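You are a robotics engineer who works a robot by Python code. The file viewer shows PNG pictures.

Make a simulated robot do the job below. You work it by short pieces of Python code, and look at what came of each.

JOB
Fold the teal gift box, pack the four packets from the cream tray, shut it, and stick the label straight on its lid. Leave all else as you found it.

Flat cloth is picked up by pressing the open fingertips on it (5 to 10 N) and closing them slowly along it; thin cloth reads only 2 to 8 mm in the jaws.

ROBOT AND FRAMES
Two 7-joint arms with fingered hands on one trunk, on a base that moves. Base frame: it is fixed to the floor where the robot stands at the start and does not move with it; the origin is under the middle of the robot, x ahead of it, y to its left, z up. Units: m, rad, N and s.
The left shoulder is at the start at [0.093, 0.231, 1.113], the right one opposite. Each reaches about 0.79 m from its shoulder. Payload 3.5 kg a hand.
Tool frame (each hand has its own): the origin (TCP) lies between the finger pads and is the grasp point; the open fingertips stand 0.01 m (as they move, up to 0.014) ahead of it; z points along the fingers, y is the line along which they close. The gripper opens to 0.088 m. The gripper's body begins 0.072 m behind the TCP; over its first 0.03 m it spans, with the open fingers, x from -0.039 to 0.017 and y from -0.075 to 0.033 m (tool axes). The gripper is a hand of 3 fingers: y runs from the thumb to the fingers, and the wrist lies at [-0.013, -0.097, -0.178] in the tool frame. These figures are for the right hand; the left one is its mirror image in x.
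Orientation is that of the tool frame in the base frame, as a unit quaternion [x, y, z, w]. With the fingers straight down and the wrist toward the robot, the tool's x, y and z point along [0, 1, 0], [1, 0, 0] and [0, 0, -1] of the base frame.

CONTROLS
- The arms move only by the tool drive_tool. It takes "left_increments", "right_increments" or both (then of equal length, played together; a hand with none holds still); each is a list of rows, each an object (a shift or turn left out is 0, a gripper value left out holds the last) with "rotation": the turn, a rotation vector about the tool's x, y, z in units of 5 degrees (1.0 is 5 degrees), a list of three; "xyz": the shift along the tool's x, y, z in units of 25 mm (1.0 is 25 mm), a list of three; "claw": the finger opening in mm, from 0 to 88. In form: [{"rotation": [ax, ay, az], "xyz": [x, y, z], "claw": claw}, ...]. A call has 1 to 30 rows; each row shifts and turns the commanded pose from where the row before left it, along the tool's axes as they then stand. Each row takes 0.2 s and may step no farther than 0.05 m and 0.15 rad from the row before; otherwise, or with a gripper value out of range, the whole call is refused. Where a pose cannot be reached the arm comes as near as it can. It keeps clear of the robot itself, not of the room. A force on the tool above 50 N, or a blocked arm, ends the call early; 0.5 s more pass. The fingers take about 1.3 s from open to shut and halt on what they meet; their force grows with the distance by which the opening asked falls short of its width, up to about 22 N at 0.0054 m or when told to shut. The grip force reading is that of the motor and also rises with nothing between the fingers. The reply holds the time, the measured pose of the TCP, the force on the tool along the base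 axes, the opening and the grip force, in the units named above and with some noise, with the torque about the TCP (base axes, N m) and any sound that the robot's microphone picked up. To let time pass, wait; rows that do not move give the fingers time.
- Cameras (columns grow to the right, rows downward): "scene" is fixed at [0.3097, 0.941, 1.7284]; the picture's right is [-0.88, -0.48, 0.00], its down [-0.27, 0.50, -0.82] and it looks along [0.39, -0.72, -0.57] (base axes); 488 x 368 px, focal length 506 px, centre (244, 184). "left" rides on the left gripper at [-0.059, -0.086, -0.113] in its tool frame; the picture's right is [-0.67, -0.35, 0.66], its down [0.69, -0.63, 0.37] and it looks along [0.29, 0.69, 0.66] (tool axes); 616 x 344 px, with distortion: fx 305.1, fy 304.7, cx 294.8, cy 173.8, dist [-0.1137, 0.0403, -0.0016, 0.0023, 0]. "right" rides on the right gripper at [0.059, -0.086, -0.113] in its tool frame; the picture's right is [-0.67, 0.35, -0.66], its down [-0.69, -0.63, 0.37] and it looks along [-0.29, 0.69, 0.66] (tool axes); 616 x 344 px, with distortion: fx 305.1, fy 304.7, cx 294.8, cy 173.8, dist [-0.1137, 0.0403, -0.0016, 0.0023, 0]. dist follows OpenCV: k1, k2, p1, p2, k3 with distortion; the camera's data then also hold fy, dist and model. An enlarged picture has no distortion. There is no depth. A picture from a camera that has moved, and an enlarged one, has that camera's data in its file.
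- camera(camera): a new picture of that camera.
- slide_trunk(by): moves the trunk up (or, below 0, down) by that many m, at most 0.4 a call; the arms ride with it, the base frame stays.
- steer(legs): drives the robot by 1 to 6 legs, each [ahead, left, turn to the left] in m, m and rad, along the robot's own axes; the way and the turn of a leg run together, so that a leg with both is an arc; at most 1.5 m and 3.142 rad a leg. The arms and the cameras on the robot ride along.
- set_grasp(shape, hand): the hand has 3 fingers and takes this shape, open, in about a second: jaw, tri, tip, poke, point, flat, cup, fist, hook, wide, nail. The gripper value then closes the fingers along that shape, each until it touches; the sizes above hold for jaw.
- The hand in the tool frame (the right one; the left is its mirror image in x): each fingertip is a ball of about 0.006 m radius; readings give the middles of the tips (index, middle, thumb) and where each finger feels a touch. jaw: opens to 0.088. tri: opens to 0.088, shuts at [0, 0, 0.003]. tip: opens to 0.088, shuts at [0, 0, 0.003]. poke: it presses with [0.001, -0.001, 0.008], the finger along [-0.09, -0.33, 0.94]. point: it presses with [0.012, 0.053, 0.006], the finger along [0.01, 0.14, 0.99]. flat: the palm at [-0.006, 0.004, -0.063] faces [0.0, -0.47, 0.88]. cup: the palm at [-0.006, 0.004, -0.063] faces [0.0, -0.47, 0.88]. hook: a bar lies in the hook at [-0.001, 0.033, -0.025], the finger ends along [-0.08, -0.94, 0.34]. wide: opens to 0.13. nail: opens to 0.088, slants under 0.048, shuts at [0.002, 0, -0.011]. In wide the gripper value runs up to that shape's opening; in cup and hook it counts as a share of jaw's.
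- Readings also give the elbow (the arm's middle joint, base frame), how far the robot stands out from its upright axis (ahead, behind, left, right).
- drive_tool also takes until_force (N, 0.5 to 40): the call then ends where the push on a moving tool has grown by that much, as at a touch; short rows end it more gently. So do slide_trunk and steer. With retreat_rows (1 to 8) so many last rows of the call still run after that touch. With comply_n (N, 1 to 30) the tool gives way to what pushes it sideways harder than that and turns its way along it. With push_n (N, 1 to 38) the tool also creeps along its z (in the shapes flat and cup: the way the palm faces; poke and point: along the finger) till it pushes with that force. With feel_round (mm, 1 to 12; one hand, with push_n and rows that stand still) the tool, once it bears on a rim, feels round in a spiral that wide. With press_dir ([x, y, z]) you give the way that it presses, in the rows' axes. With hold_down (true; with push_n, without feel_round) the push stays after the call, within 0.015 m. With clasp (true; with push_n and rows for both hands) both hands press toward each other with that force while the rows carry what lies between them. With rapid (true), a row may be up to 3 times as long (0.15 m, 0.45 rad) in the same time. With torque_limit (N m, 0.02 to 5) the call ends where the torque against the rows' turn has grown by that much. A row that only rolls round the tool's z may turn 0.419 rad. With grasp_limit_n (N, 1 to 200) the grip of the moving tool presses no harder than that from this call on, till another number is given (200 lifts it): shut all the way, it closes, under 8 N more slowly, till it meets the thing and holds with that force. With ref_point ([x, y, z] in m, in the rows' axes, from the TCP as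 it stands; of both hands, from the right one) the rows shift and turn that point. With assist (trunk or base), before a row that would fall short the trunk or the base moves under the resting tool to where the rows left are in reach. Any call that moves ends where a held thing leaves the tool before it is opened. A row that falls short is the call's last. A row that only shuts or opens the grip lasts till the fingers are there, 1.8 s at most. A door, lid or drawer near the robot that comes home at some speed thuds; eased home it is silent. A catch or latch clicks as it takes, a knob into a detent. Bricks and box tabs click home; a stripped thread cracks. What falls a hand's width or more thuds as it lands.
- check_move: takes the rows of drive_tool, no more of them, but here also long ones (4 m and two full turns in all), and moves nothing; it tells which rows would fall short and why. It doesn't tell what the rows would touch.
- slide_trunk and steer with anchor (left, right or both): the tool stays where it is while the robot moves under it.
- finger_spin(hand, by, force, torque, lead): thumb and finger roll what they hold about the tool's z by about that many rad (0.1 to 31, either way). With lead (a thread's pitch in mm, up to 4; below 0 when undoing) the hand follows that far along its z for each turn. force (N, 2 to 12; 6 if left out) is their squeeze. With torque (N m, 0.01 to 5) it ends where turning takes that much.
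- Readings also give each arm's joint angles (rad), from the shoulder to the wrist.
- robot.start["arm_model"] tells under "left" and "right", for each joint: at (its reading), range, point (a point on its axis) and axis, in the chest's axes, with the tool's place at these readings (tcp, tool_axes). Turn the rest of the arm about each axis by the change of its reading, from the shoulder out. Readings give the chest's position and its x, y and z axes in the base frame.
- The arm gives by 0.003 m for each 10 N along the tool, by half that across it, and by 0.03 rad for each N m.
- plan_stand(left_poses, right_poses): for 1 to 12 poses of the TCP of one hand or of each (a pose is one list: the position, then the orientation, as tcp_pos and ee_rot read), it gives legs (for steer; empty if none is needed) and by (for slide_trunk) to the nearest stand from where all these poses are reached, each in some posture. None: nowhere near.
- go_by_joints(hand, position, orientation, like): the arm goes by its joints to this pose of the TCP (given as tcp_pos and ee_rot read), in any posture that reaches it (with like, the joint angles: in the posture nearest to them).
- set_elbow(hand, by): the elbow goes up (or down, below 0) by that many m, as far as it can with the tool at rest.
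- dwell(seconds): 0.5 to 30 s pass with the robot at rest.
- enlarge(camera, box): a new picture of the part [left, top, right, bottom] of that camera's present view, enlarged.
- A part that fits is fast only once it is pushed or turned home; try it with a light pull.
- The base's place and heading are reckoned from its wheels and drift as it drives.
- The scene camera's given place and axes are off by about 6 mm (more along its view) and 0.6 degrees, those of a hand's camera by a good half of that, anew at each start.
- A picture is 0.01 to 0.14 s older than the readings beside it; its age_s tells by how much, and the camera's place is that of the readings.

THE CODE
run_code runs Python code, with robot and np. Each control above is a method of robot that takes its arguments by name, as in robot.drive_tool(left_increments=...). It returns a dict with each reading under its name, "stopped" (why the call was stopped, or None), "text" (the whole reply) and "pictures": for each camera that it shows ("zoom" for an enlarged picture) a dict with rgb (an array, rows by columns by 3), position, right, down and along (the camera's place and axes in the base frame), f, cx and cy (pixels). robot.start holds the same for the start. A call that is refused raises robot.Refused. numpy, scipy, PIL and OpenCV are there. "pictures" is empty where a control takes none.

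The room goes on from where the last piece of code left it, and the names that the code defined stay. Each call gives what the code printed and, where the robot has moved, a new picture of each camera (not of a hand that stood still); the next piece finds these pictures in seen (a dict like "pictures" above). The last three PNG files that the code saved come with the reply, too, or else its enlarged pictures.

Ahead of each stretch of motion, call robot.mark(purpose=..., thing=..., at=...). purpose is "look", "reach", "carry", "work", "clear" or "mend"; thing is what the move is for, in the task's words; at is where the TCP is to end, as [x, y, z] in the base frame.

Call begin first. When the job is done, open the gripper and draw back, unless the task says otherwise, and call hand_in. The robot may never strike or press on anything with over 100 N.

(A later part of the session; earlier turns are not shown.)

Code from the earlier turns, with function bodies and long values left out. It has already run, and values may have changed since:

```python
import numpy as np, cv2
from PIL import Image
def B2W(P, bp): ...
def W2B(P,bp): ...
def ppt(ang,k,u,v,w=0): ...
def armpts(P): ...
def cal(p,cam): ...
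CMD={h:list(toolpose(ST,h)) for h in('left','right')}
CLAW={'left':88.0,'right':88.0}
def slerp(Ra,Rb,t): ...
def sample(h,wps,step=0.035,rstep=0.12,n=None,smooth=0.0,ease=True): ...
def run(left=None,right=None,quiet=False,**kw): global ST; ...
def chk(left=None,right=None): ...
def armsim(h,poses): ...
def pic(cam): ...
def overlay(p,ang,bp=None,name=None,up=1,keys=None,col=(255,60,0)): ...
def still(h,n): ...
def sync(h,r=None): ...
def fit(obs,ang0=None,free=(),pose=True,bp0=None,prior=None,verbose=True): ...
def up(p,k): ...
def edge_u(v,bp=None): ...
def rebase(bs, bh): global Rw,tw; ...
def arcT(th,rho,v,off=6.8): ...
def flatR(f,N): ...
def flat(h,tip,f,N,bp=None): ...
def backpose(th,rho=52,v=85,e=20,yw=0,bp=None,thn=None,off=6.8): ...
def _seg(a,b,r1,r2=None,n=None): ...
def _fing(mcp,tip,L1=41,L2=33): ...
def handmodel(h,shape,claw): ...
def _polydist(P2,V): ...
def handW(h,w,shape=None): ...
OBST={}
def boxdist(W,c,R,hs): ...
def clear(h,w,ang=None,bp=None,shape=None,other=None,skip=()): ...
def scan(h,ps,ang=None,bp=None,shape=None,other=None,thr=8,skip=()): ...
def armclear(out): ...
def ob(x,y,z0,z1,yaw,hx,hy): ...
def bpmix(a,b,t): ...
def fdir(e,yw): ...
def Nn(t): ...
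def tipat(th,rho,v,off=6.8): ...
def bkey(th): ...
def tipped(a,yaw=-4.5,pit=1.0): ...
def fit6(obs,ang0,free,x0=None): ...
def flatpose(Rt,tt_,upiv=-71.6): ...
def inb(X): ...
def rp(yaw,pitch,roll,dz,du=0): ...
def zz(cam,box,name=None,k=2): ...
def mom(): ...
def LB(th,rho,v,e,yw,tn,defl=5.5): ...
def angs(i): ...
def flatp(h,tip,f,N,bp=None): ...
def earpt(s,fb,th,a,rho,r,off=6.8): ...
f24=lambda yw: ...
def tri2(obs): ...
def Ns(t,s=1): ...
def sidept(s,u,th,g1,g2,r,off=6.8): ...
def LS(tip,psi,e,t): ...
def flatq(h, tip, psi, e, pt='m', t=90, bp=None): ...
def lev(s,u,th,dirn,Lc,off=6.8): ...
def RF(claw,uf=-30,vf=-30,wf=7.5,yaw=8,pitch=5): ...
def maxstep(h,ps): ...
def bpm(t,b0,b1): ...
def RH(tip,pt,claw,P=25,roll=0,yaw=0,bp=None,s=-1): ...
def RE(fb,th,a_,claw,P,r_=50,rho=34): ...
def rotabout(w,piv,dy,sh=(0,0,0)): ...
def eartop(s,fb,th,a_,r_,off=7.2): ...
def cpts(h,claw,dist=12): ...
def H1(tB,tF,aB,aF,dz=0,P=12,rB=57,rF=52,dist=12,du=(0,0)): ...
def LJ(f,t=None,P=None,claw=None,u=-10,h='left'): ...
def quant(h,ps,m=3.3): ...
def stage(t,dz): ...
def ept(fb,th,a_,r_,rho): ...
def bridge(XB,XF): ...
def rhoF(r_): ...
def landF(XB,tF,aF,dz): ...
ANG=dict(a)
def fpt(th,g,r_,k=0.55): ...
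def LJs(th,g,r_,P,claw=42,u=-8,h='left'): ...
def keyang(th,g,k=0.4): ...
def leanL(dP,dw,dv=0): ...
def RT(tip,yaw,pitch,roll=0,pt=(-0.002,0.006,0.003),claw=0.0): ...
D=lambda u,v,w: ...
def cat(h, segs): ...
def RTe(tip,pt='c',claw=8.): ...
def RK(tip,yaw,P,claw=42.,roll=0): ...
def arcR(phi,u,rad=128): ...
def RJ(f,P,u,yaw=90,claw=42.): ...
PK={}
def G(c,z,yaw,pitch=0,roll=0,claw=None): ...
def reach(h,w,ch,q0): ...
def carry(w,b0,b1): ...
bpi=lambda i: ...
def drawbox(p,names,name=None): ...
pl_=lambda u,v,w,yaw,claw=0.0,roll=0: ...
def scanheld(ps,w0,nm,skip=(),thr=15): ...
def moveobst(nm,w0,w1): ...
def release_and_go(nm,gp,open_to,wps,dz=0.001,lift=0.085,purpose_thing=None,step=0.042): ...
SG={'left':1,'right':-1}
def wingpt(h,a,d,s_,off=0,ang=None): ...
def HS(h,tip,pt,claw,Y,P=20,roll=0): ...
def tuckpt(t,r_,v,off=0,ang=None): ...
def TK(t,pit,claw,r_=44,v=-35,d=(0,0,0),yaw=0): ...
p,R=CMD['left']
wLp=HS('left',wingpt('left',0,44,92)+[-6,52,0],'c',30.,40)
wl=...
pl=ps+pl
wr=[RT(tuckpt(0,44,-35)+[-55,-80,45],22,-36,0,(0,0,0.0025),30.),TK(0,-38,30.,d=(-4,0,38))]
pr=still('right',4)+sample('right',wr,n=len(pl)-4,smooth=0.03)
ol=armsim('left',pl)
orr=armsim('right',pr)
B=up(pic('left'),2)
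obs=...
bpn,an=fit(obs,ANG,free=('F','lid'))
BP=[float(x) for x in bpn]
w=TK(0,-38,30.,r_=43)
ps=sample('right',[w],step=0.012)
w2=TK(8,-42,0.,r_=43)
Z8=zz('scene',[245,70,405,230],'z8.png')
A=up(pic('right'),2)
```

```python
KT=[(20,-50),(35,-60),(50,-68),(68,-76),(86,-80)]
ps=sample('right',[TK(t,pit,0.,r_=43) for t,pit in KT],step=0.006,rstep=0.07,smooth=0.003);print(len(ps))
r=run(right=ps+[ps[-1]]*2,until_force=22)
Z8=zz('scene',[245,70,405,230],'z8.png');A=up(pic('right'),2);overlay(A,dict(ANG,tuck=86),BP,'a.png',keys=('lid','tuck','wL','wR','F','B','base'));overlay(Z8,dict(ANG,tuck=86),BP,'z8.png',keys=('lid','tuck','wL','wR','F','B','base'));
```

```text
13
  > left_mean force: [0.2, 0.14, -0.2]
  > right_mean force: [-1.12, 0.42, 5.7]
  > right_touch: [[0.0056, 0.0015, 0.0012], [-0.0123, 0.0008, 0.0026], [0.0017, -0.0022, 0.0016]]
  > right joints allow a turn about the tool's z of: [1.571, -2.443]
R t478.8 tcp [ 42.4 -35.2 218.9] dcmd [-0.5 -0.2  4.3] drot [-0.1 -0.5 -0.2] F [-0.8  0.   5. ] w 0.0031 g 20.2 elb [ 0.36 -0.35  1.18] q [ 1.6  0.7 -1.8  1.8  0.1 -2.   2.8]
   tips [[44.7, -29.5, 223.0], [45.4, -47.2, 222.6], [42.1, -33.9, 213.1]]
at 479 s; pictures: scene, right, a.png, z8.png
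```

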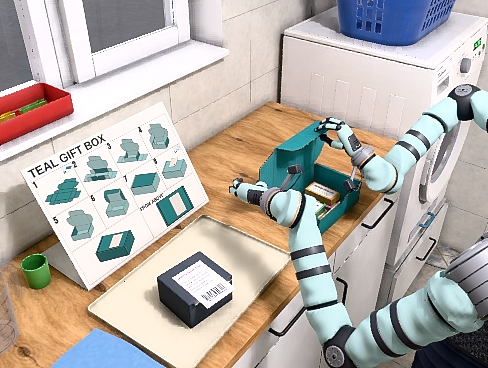

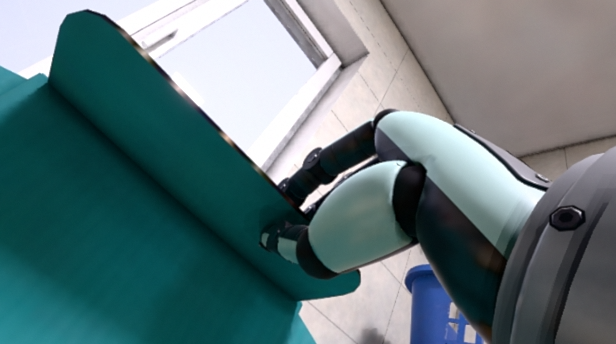

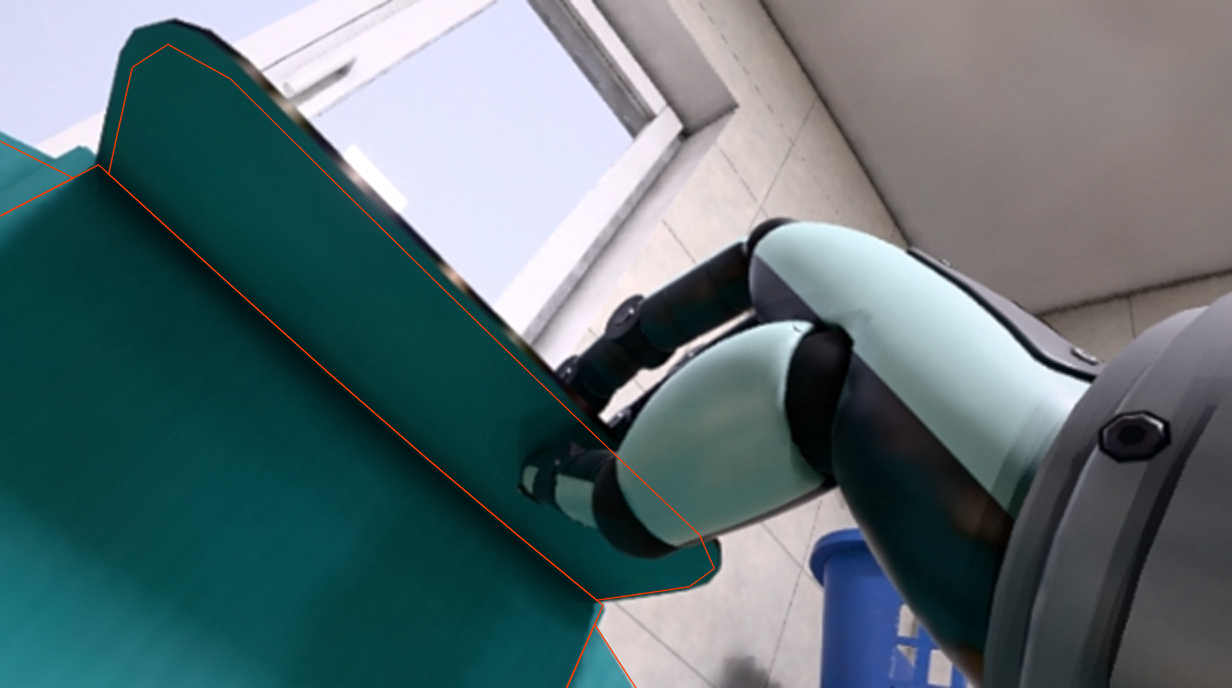

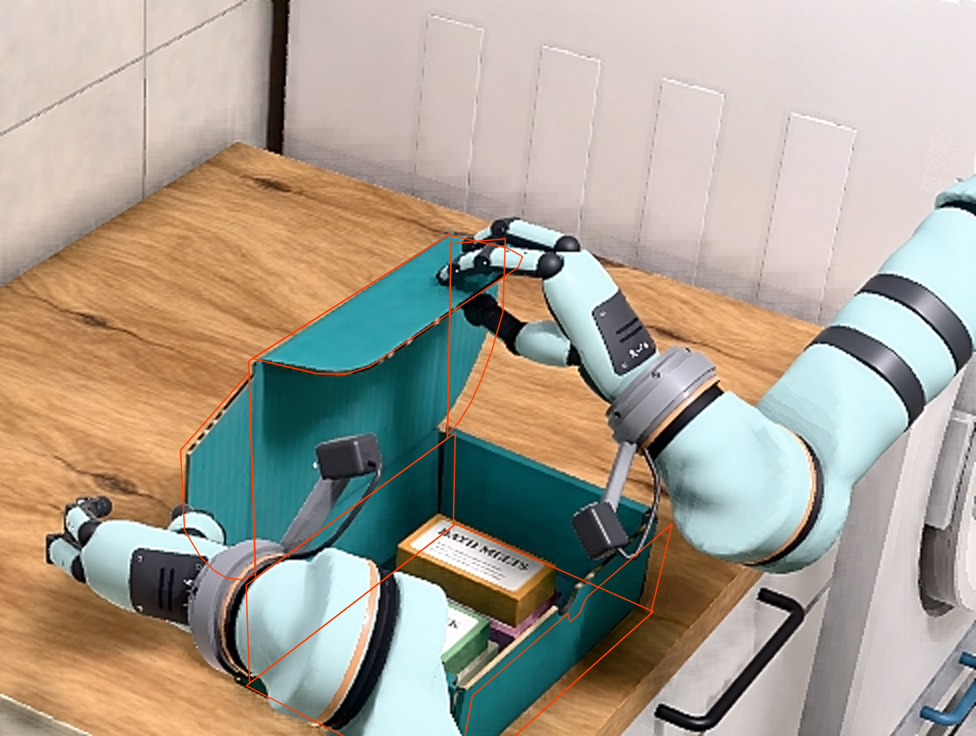

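```python
p,R=CMD['right']
wRp=HS('right',wingpt('right',0,44,92)+[0,-54,0],'c',30.,40)
ps=[(p+D(1,0,8),R,0.0),(p+D(1,0,15),R,30.),(p+D(-6,0,20),R,30.)]
wr=[(p+D(-38,-12,22),R,30.),(B2W([-5,-150,215],BP),slerp(R,wRp[1],0.45),30.),(B2W([45,-215,175],BP),slerp(R,wRp[1],0.85),30.),wRp]
pr=ps+cat('right',[([ps[-1]],dict(n=1)),(wr,dict(step=0.03,rstep=0.11,smooth=0.03))])[1:]
print(len(pr),maxstep('right',pr));scan('right',pr[3:],dict(ANG,tuck=40),thr=25);armclear(armsim('right',pr));chk(right=pr)
robot.mark(purpose='clear',thing='front flap of the lid',at=wr[0][0].tolist())
r=run(right=pr[:5],quiet=True)
robot.mark(purpose='reach',thing='right wing of the lid',at=wRp[0].tolist())
r=run(right=pr[5:]+[pr[-1]])
ANG['tuck']=40.
Z8=zz('scene',[245,80,405,240],'z8.png');A=up(pic('right'),2);B=up(pic('left'),2)
KY=('lid','tuck','wL','wR','F','B','base')
overlay(Z8,ANG,BP,'z8.png',keys=KY);overlay(A,ANG,BP,'a.png',keys=KY);overlay(B,ANG,BP,'b.png',keys=KY);
```

```text
19 (np.float64(0.023693716566190952), np.float64(0.10842458271623509))
right near: middle-tuck 18@0, index-tuck 19@0, thumb-wR 23@15
right max err 0.000 end q [ 1.   1.1 -0.9  1.7  0.5 -0.6  2.6] elbow [ 0.22 -0.46  1.09] dryer 0.249
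  arm clearance {}
19 rows; every row is in reach
right fingertips at the last pose, as now bent (base frame): [[0.688, -0.331, 1.047], [0.683, -0.335, 1.03], [0.68, -0.325, 1.042]]
  > right joints allow a turn about the tool's z of: [1.92, -2.443]
R t484.5 tcp [  83.1 -196.9  161.5] dcmd [0.4 0.1 0.5] drot [ 0.  -0.1 -0.1] F [-0.9 -0.4 -0.7] w 0.0306 g 0.2 elb [ 0.22 -0.46  1.08] q [ 1.   1.1 -0.8  1.7  0.5 -0.7  2.6]
   tips [[101.7, -206.5, 164.5], [99.4, -210.1, 152.0], [68.0, -180.7, 160.5]]
at 484 s; pictures: scene, right, z8.png, a.png, b.png
```

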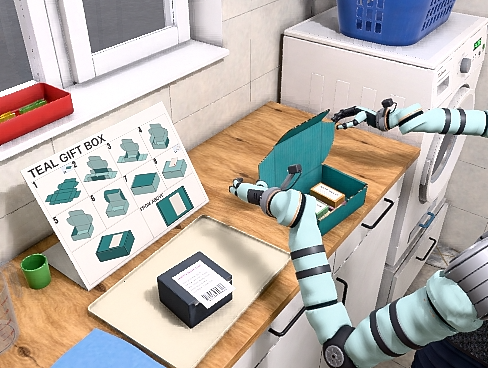

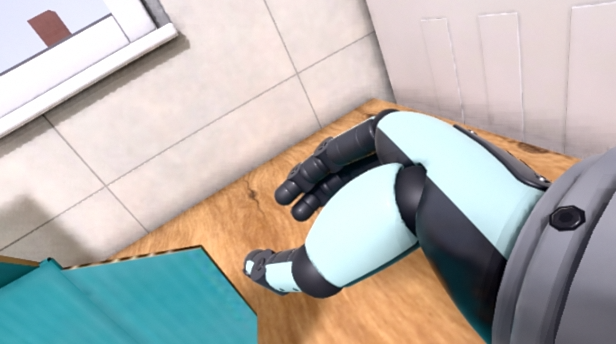

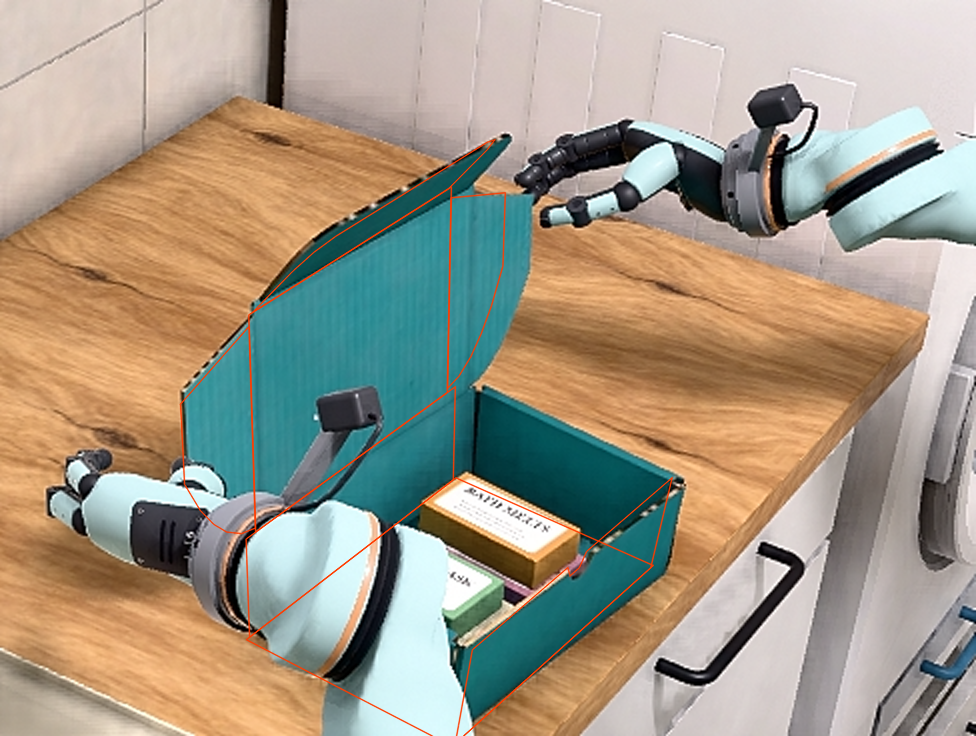

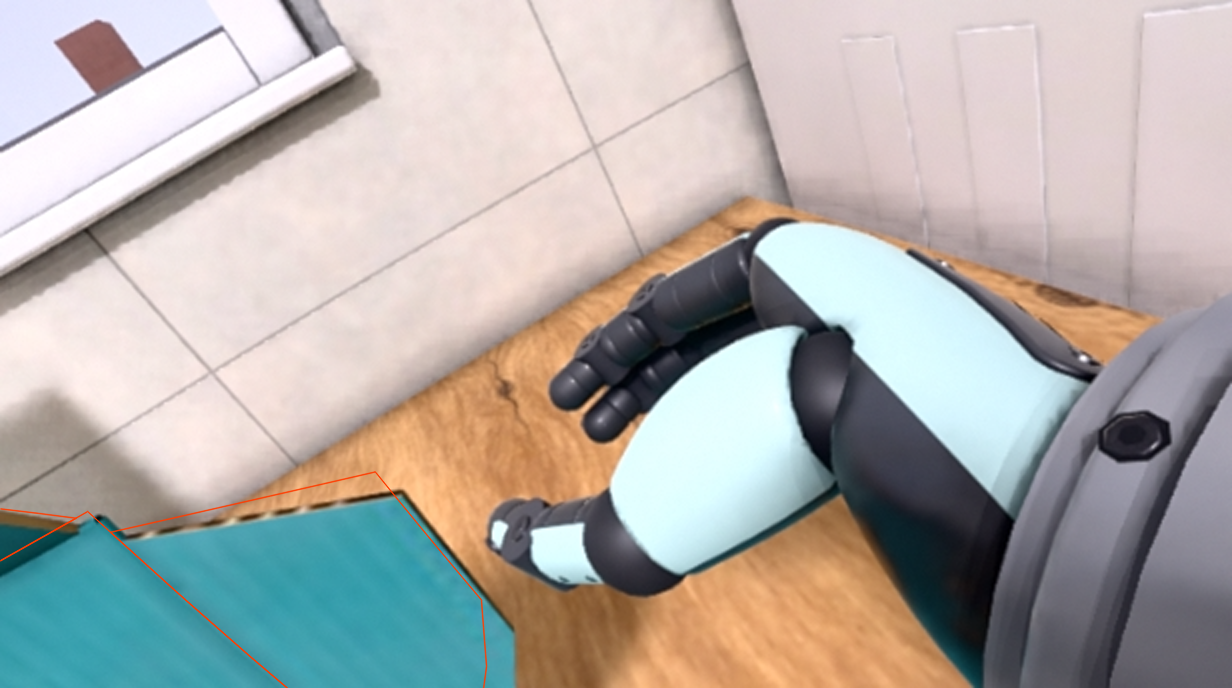

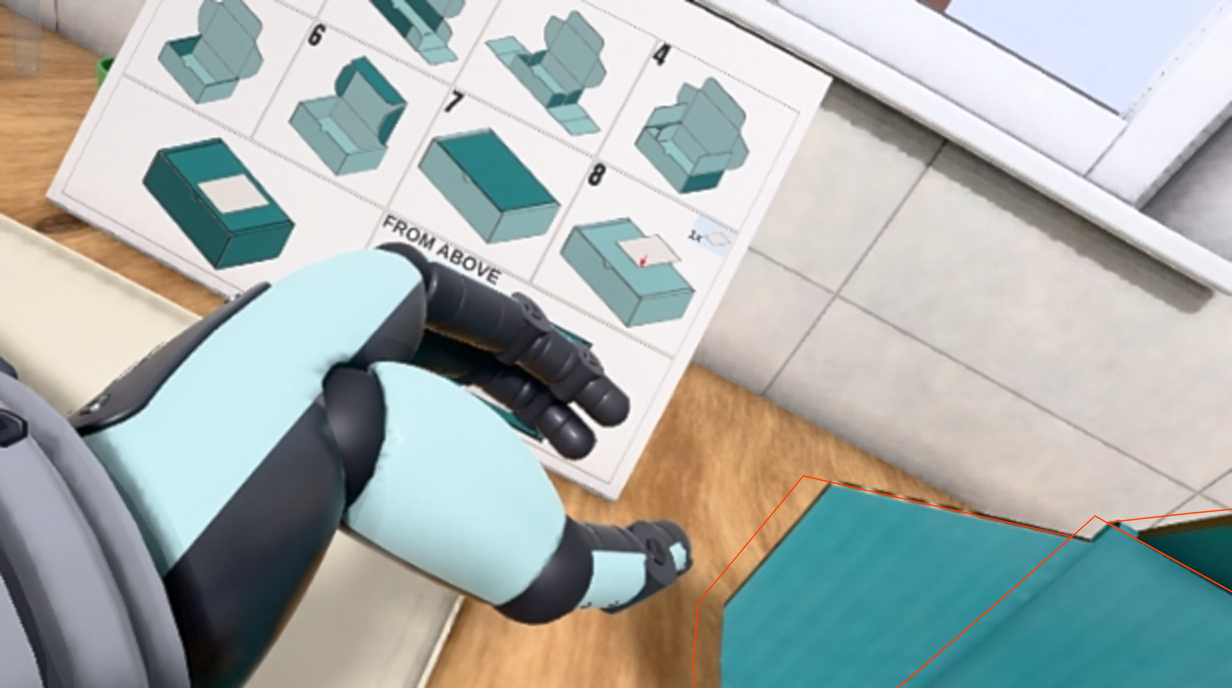

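```python
obs=[(Z8,'lid',(253,157,0),184,391),(Z8,'lid',(253,-157,0),530,195),(Z8,'lid',(280,97.2,0),253,304),(Z8,'base',(-71.6,-109,0),667,574),(Z8,'F',(-140,-106,0),683,484),(Z8,'F',(-140,106,0),461,647),(Z8,'B',(140.2,-97.2,0),470,386),
(A,'lid',(253,-157,0),400,493),(A,'lid',(280,-97.2,0),100,516),(A,'lid',(203,-157,0),514,630),(B,'lid',(253,157,0),830,483),(B,'lid',(280,97.2,0),1118,522),(B,'lid',(203,157,0),722,603)]
bpn,an=fit(obs,ANG,free=('F','lid','B'))
b0=list(BP);BP=[float(x) for x in bpn];ANG.update({k:float(v) for k,v in an.items()})
for nm in PK:
    c,Rr,hs=OBST[nm];w=carry((c,Rr),b0,BP);OBST[nm]=(w[0],w[1],hs)
for p_,a_,b_,v_ in((B,(184,391),(830,483),157),(A,(530,195),(400,493),-157)):
    X,res=tri2([(Z8,*a_),(p_,*b_)]);print(W2B(X,BP).round(1),res,ppt(ANG,'lid',253,v_).round(1))
print([edge_u(v) for v in(-109,109)])
sync('left');sync('right')
P1={h:sample(h,[HS(h,wingpt(h,0,44,90),'c',30.,40)],n=5) for h in SG}
for h in SG: scan(h,P1[h],ANG,thr=12);print(maxstep(h,P1[h]))
chk(**P1)
```

```text
pose [  0.6397  -0.1232 -16.0613   0.8806] d [-4.5 -2.1 -3.6] ang {'F': 88.5, 'B': 86.4, 'eBL': 90.0, 'eFL': 90.0, 'oL': 90.0, 'sL': 72.0, 'iL': 108.0, 'lid': -1.7, 'eBR': 90.0, 'eFR': 90.0, 'oR': 90.0, 'sR': 76.0, 'iR': 104.0, 'tuck': 40.0} res [-1.5  0.9  0.5 -0.4  0.5  1.3 -0.1 -0.5 -0.3 -0.2  0.6 -0.3 -0.7  4.5  1.1 -0.8  0.1  0.9  0.1 -1.   0.5 -1.4  0.5  0.8  1.  -0.4]
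[ 84.8 156.7 181.1] [-0.2  1.1  1.  -0.6] [ 86.3 157.  180.8]
[  86.  -155.7  180.9] [ 0.   0.1 -0.  -0.1] [  86.3 -157.   180.8]
[np.float64(-86.3850221301875), np.float64(-114.16190789588204)]
left near: middle-wL 8@3, index-wL 9@3, thumb-wL 10@4
(np.float64(0.014833477039627098), np.float64(0.014876936729744994))
right near: thumb-wR 1@1, middle-wR 8@4, index-wR 10@4
(np.float64(0.011844810199934327), np.float64(0.015149766552670219))
5 rows; every row is in reach
left fingertips at the last pose, as now bent (base frame): [[0.78, -0.005, 1.043], [0.778, 0.001, 1.03], [0.74, -0.019, 1.039]]
right fingertips at the last pose, as now bent (base frame): [[0.695, -0.298, 1.043], [0.691, -0.3, 1.029], [0.668, -0.263, 1.039]]
at 484 s; pictures: scene
```

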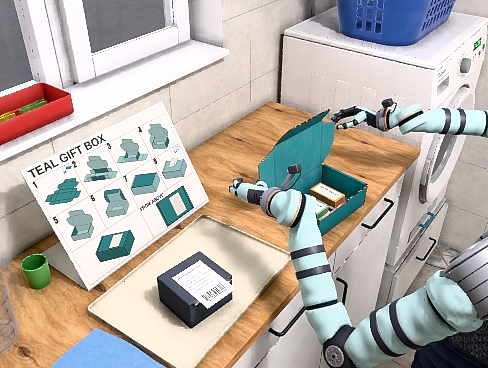

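```python
W0={h:HS(h,wingpt(h,0,44,90),'c',30.,40) for h in SG}
P1={'left':sample('left',[(W0['left'][0]+D(0,32,0),W0['left'][1],30.),W0['left']],n=5),'right':sample('right',[(W0['right'][0]+D(0,-36,0),W0['right'][1],30.),W0['right']],n=5)}
for h in SG: scan(h,P1[h],ANG,thr=12)
robot.mark(purpose='reach',thing='both side wings of the lid',at=W0['right'][0].tolist())
r=run(**P1,quiet=True)
robot.mark(purpose='work',thing='both side wings of the lid (fold them in)',at=HS('right',wingpt('right',58,44,90),'c',0.,50)[0].tolist())
P2={h:[(W0[h][0],W0[h][1],0.0)]+[HS(h,wingpt(h,9,44,90),'c',0.,42)]*2 for h in SG}
r=run(**P2,grasp_limit_n=18)
Z8=zz('scene',[245,80,405,240],'z8.png');A=up(pic('right'),2);B=up(pic('left'),2)
an=dict(ANG,wL=9,wR=9);overlay(Z8,an,BP,'z8.png',keys=KY);overlay(A,an,BP,'a.png',keys=KY);overlay(B,an,BP,'b.png',keys=KY);
```

```text
left near: middle-wL 8@4, index-wL 10@4, thumb-wL 10@4
right near: thumb-wR 8@0, middle-wR 8@4, index-wR 10@4
  > left_touch: [[-0.0073, 0.0038, -0.0134], [0.0096, -0.0011, -0.0001], [-0.0005, -0.007, 0.0026]]
  > right_touch: [[0.0063, -0.0016, 0.0], [-0.0059, -0.0001, 0.0019], [0.0006, -0.0052, 0.0038]]
  > left joints allow a turn about the tool's z of: [5.76, -1.396]
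  > right joints allow a turn about the tool's z of: [1.396, -5.76]
L t489.3 tcp [ 75.7 141.3 159.6] dcmd [-0.1 -1.1 -0. ] drot [-0.   0.2 -0.4] F [ 0.3 -1.6 -0.2] w 0.001 g 18.0 elb [0.42 0.27 0.92] q [ 0.7  0.3 -0.1  1.9  0.4 -1.2  2. ]
   tips [[78.6, 138.1, 164.6], [77.5, 143.7, 150.2], [70.1, 132.9, 159.2]]
R t489.3 tcp [  74.4 -141.8  158.8] dcmd [-1.4  0.6 -0.8] drot [0.3 0.2 0.2] F [-1.   1.7  0.3] w 0.0012 g 18.5 elb [ 0.23 -0.44  1.04] q [ 0.9  0.9 -0.7  1.9  0.5 -1.1  2.7]
   tips [[78.4, -138.6, 164.7], [77.4, -142.8, 153.5], [68.4, -133.1, 158.8]]
at 489 s; pictures: scene, right, left, z8.png, a.png, b.png
```

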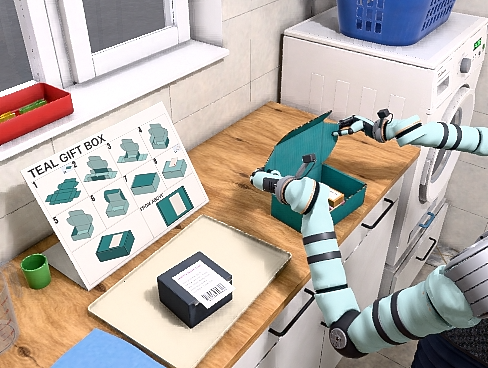

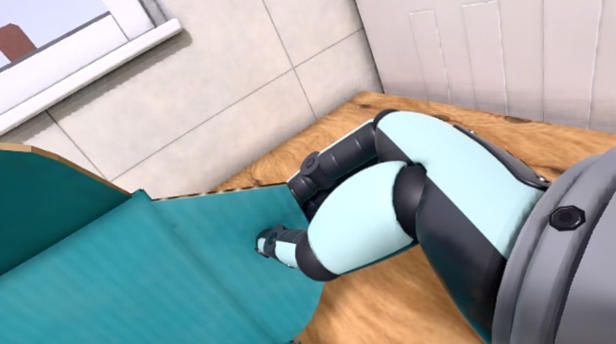

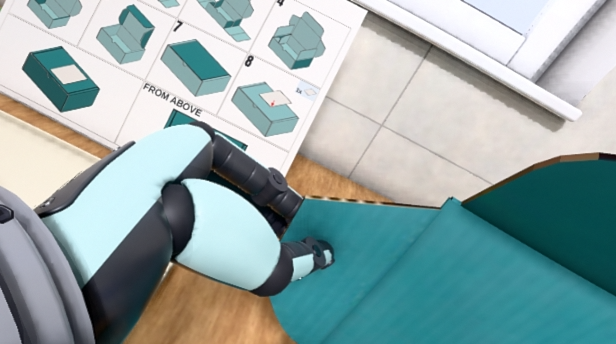

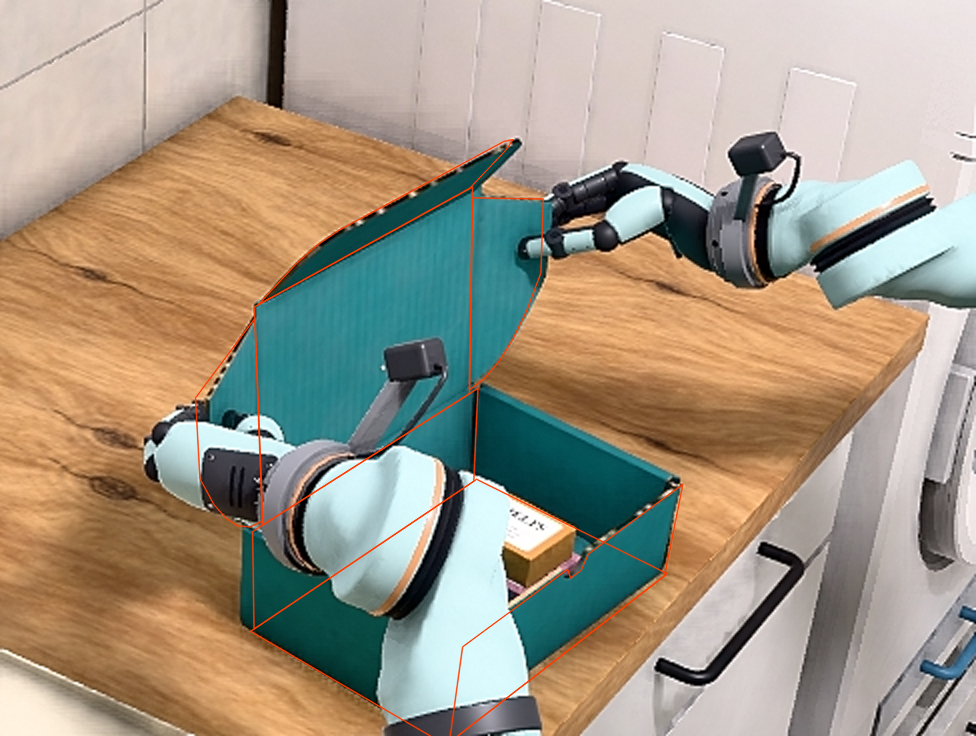

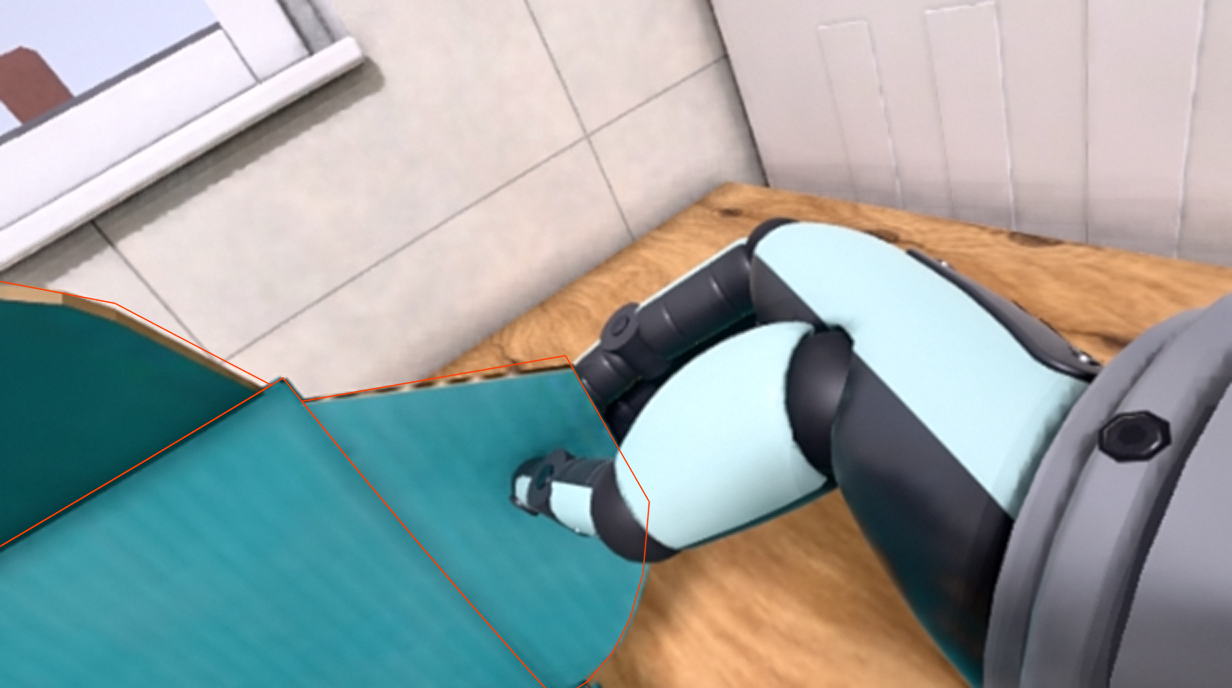

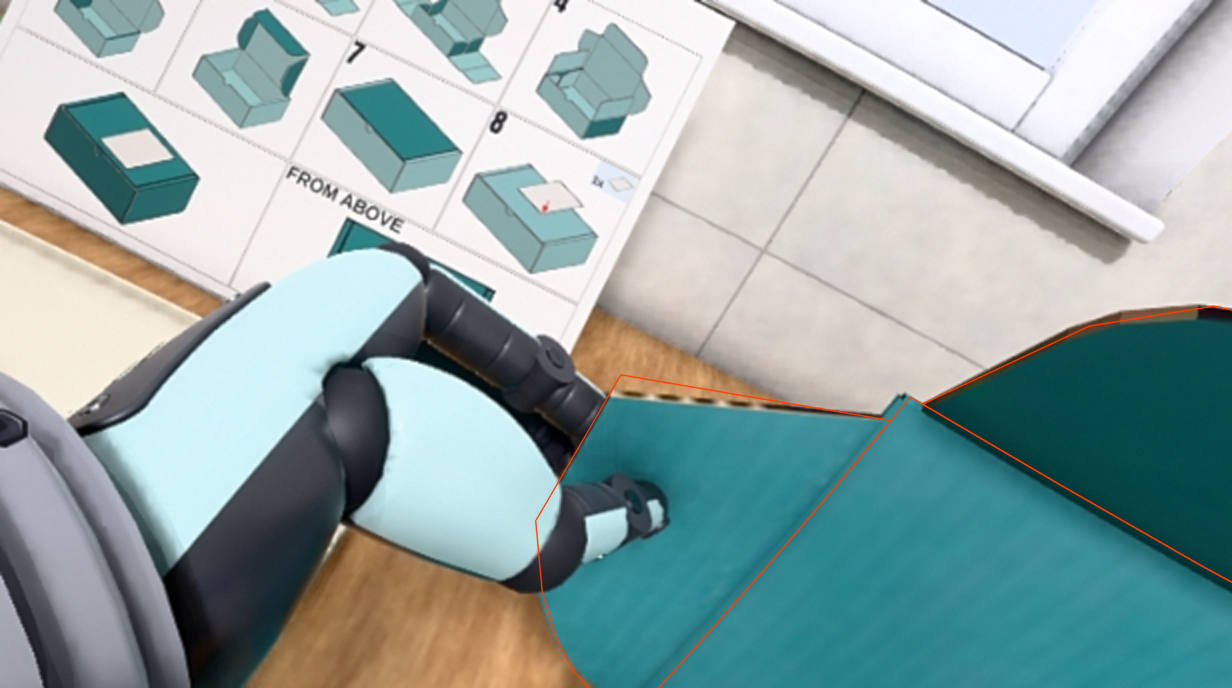

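```python
P3={h:[HS(h,wingpt(h,a_,43,90),'c',0.,Y_) for a_,Y_ in((16,43),(23,44),(30,45),(37,47),(44,48),(51,49),(57,50),(62,50),(62,50),(62,50))] for h in SG}
r=run(**P3,until_force=18)
Z8=zz('scene',[245,80,405,240],'z8.png');A=up(pic('right'),2);B=up(pic('left'),2)
an=dict(ANG,wL=62,wR=62);overlay(Z8,an,BP,'z8.png',keys=KY);overlay(A,an,BP,'a.png',keys=KY);overlay(B,an,BP,'b.png',keys=KY);
```

```text
> left_mean force: [1.67, 3.91, -1.22]
  > left_touch: [[-0.0052, -0.0008, 0.004], [0.0086, -0.0027, 0.0016], [-0.0014, -0.0055, 0.0009]]
  > right_mean force: [-1.46, -3.92, -0.51]
  > right_touch: [[0.0051, -0.0006, 0.0025], [-0.0071, -0.0022, 0.0033], [0.0019, -0.0057, 0.0012]]
  > left joints allow a turn about the tool's z of: [5.585, -0.698]
  > right joints allow a turn about the tool's z of: [1.047, -1.222]
L t491.9 tcp [ 46.  120.9 161.4] dcmd [ 1.3  2.  -1.1] drot [-0.2  0.2  0.4] F [-0.6  3.9 -1.5] w 0.0002 g 18.0 elb [0.41 0.25 0.91] q [ 0.6  0.2 -0.3  2.   0.2 -1.5  2.3]
   tips [[51.1, 119.9, 165.0], [46.5, 123.5, 151.5], [42.8, 112.9, 161.5]]
R t491.9 tcp [  44.  -121.4  162.9] dcmd [-0.6 -2.5  0.4] drot [-0.1  0.  -0.3] F [-0.9 -4.  -1.3] w 0.0011 g 18.5 elb [ 0.24 -0.37  0.96] q [ 0.7  0.6 -0.4  2.   0.4 -1.5  2.6]
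   tips [[48.3, -120.3, 166.5], [43.6, -122.6, 154.8], [40.2, -113.1, 163.5]]
at 492 s; pictures: scene, right, left, z8.png, a.png, b.png
```

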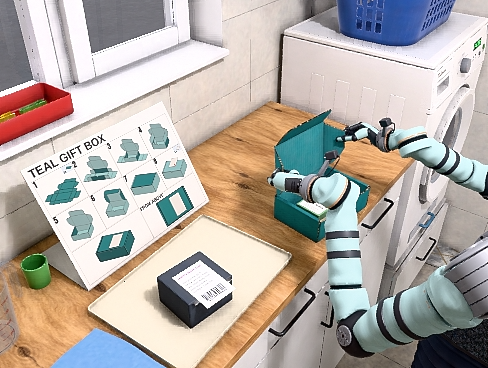

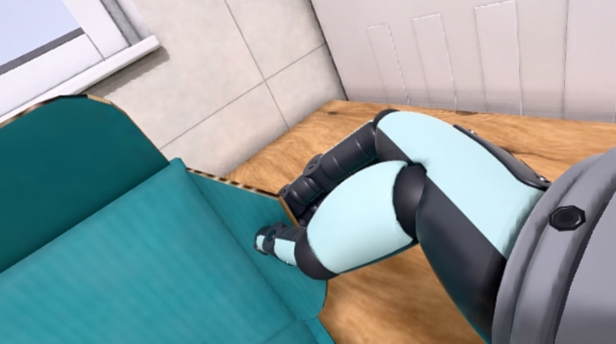

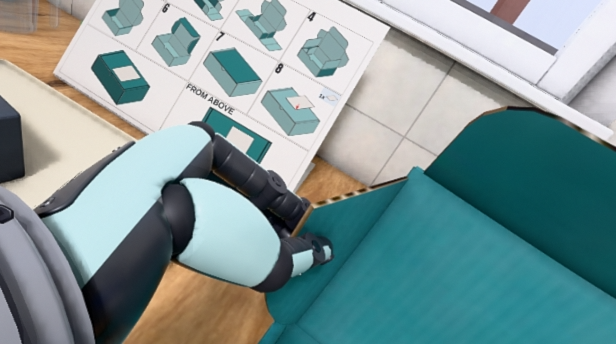

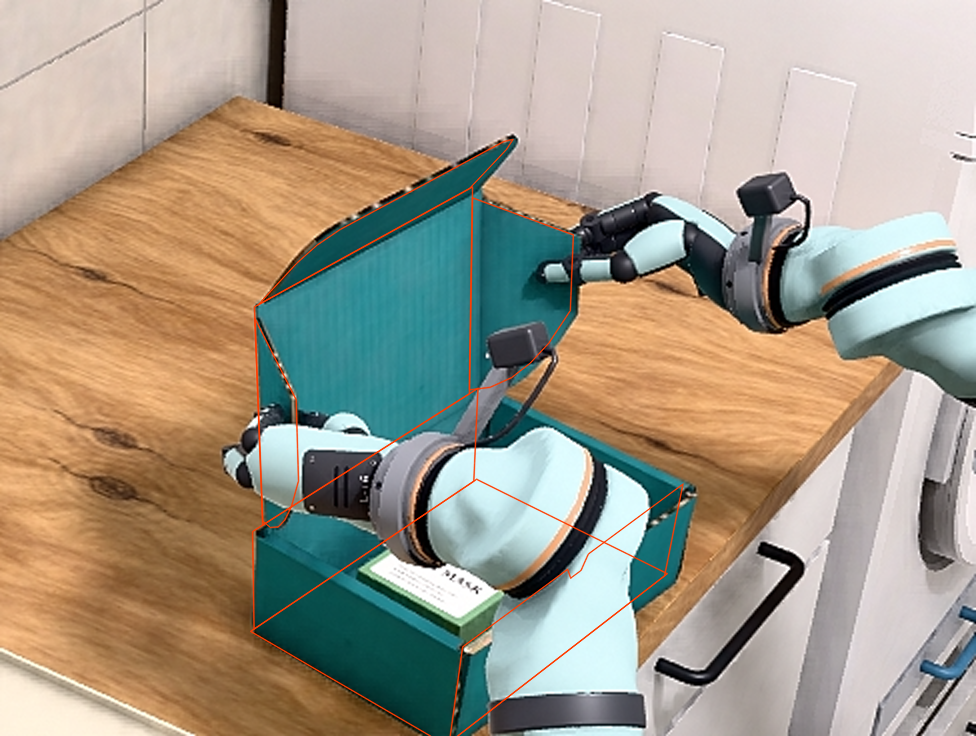

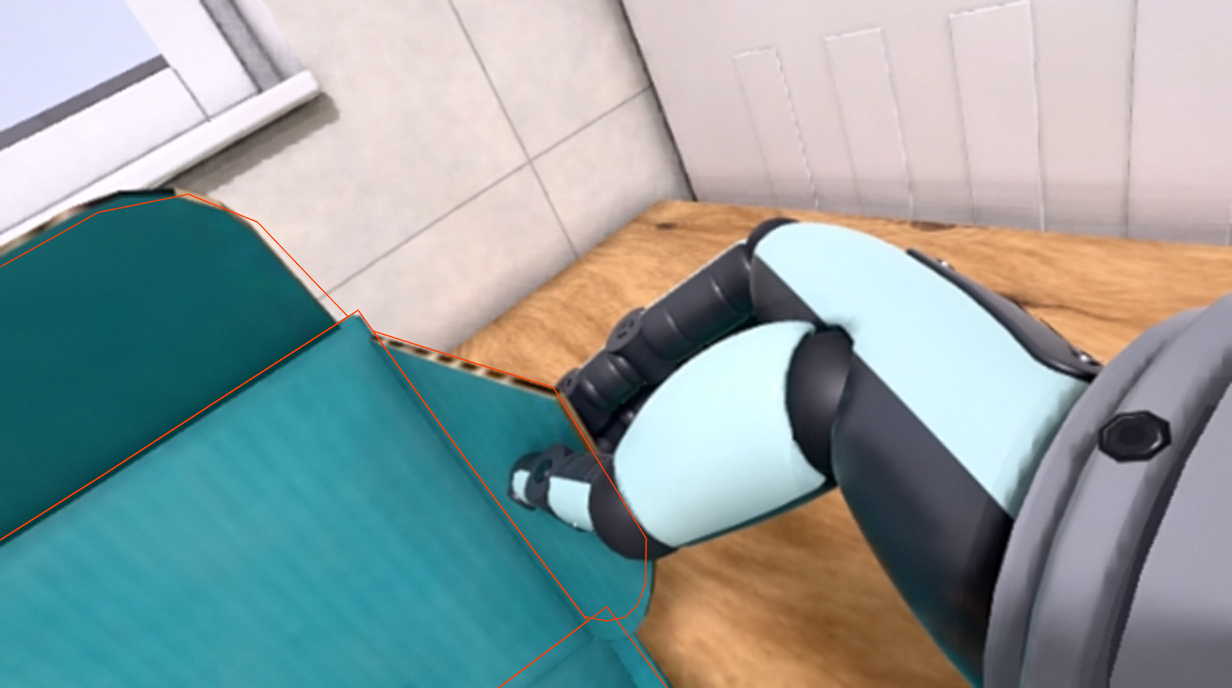

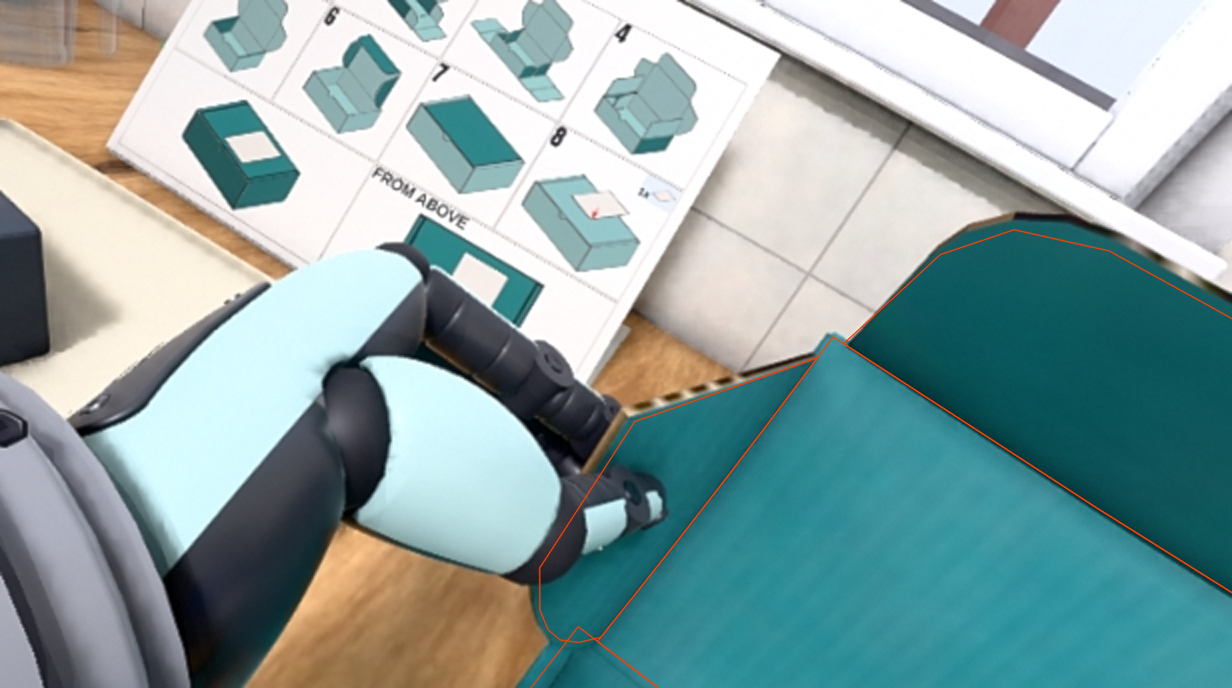

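```python
obs=[(Z8,'wL',(253,157,0),293,399),(Z8,'wR',(253,-157,0),578,236),(Z8,'lid',(280,97.2,0),257,303),(Z8,'lid',(280,-97.2,0),480,187),(Z8,'base',(-71.6,-109,0),680,582),(Z8,'F',(-140,-106,0),696,491),(Z8,'F',(-140,106,0),467,650),(Z8,'base',(71.6,109,0),253,630),(Z8,'oL',(73,177.4,0),257,530),
(A,'wR',(253,-157,0),556,390),(A,'lid',(280,-97.2,0),356,315),(A,'B',(140.2,-97.2,0),612,638),(B,'wL',(253,157,0),625,412),(B,'lid',(280,97.2,0),831,336),(B,'B',(140.2,97.2,0),582,648)]
a0=dict(ANG,wL=60,wR=60)
bpn,an=fit(obs,a0,free=('F','lid','B','wL','wR'))
(Rt,tt_),a6=fit6(obs,a0,('lid','B','wL','wR'))
print([edge_u(v,bpn) for v in(-109,109)])
```

```text
pose [  0.6349  -0.1209 -17.381    0.8806] d [-4.7  2.3 -1.3] ang {'F': 86.7, 'B': 89.3, 'eBL': 90.0, 'eFL': 90.0, 'oL': 90.0, 'sL': 72.0, 'iL': 108.0, 'lid': -7.2, 'eBR': 90.0, 'eFR': 90.0, 'oR': 90.0, 'sR': 76.0, 'iR': 104.0, 'tuck': 40.0, 'wL': 59.8, 'wR': 62.9} res [-0.4 -0.9  2.1 -0.2 -0.8  1.9 -0.3  1.3 -2.8 -0.9 -1.   0.8 -0.3  1.5  0.9  1.3 -0.   3.9  0.2  0.8  2.2 -0.4 -3.6  0.6  1.4 -0.8  1.2  1.3  3.3  2.3]
[-6.8  1.6  1.4 -1.4  0.  -0.1 -4.8  2.2  0.2  2.7] res [ 0.2 -1.3  2.9 -0.8 -0.5  1.4  0.4  0.6 -1.5 -0.9 -1.5 -0.2 -1.2  0.5  1.6  1.2  0.7  3.7 -0.6  0.7  0.8 -0.8 -4.2  1.   1.1 -1.6  1.2  0.1  3.   1.8]
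[np.float64(-79.08769529077621), np.float64(-111.98313806967991)]
at 492 s; pictures: none, as the robot has not moved
```

```python
b0=list(BP);bA=list(BP);bB=[0.660,-0.126,-12.0,BP[3]]
P4={}
for h in SG:
    P4[h]=[]
    for i in range(1,8):
        t=i/7;t=t*t*(3-2*t)
        w=HS(h,wingpt(h,62+9*t,43,90)+[0,0,1.0*np.sin(np.pi*i/7)],'c',0.,50+7*t)
        P4[h].append(carry(w,bA,[a+(b-a)*t for a,b in zip(bA,bB)]))
    P4[h]+=[P4[h][-1]]*2
print(min(clear('left',P4['left'][-1],None,other=handW('right',P4['right'][-1]),skip=tuple(OBST)).values()));chk(**P4)
robot.mark(purpose='work',thing='both side wings of the lid (fold in, box back from the edge)',at=P4['right'][-1][0].tolist())
r=run(**P4)
BP=list(bB)
Z8=zz('scene',[245,80,405,240],'z8.png');A=up(pic('right'),2);B=up(pic('left'),2)
an=dict(ANG,wL=70,wR=70);overlay(Z8,an,BP,'z8.png',keys=KY);overlay(A,an,BP,'a.png',keys=KY);overlay(B,an,BP,'b.png',keys=KY);
```

```text
123.33694883286071
9 rows; every row is in reach
left fingertips at the last pose, as now bent (base frame): [[0.729, -0.026, 1.046], [0.725, -0.022, 1.033], [0.72, -0.032, 1.043]]
right fingertips at the last pose, as now bent (base frame): [[0.681, -0.245, 1.047], [0.677, -0.245, 1.035], [0.676, -0.235, 1.044]]
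  > left_mean force: [-0.81, 4.85, 1.12]
  > left_touch: [[-0.0046, 0.0001, 0.003], [0.0087, -0.0024, 0.0016], [-0.0004, -0.0056, 0.001]]
  > right_mean force: [-1.44, -5.4, -1.82]
  > right_touch: [[0.0052, -0.0006, 0.0036], [-0.0033, -0.0017, 0.0057], [0.0022, -0.0054, 0.0014]]
  > left joints allow a turn about the tool's z of: [4.189, -0.698]
  > right joints allow a turn about the tool's z of: [1.047, -1.396]
L t493.7 tcp [ 53.8 121.1 162.5] dcmd [-0.2  3.  -0.2] drot [0.1 0.1 0.5] F [-1.4  5.2  1.6] w 0.0002 g 17.8 elb [0.41 0.22 0.91] q [ 0.7  0.2 -0.3  1.9  0.  -1.6  2.5]
   tips [[59.1, 121.1, 166.1], [52.5, 124.1, 154.3], [52.3, 112.6, 162.5]]
R t493.7 tcp [  69.3 -109.3  163.9] dcmd [-0.7 -3.   1.2] drot [-0.2  0.  -0.4] F [ 0.3 -4.9 -1.6] w 0.001 g 18.1 elb [ 0.26 -0.35  0.96] q [ 0.8  0.5 -0.5  1.9  0.3 -1.5  2.6]
   tips [[74.7, -108.0, 167.4], [69.7, -110.8, 157.1], [65.9, -100.9, 164.5]]
at 494 s; pictures: scene, right, left, z8.png, a.png, b.png
```

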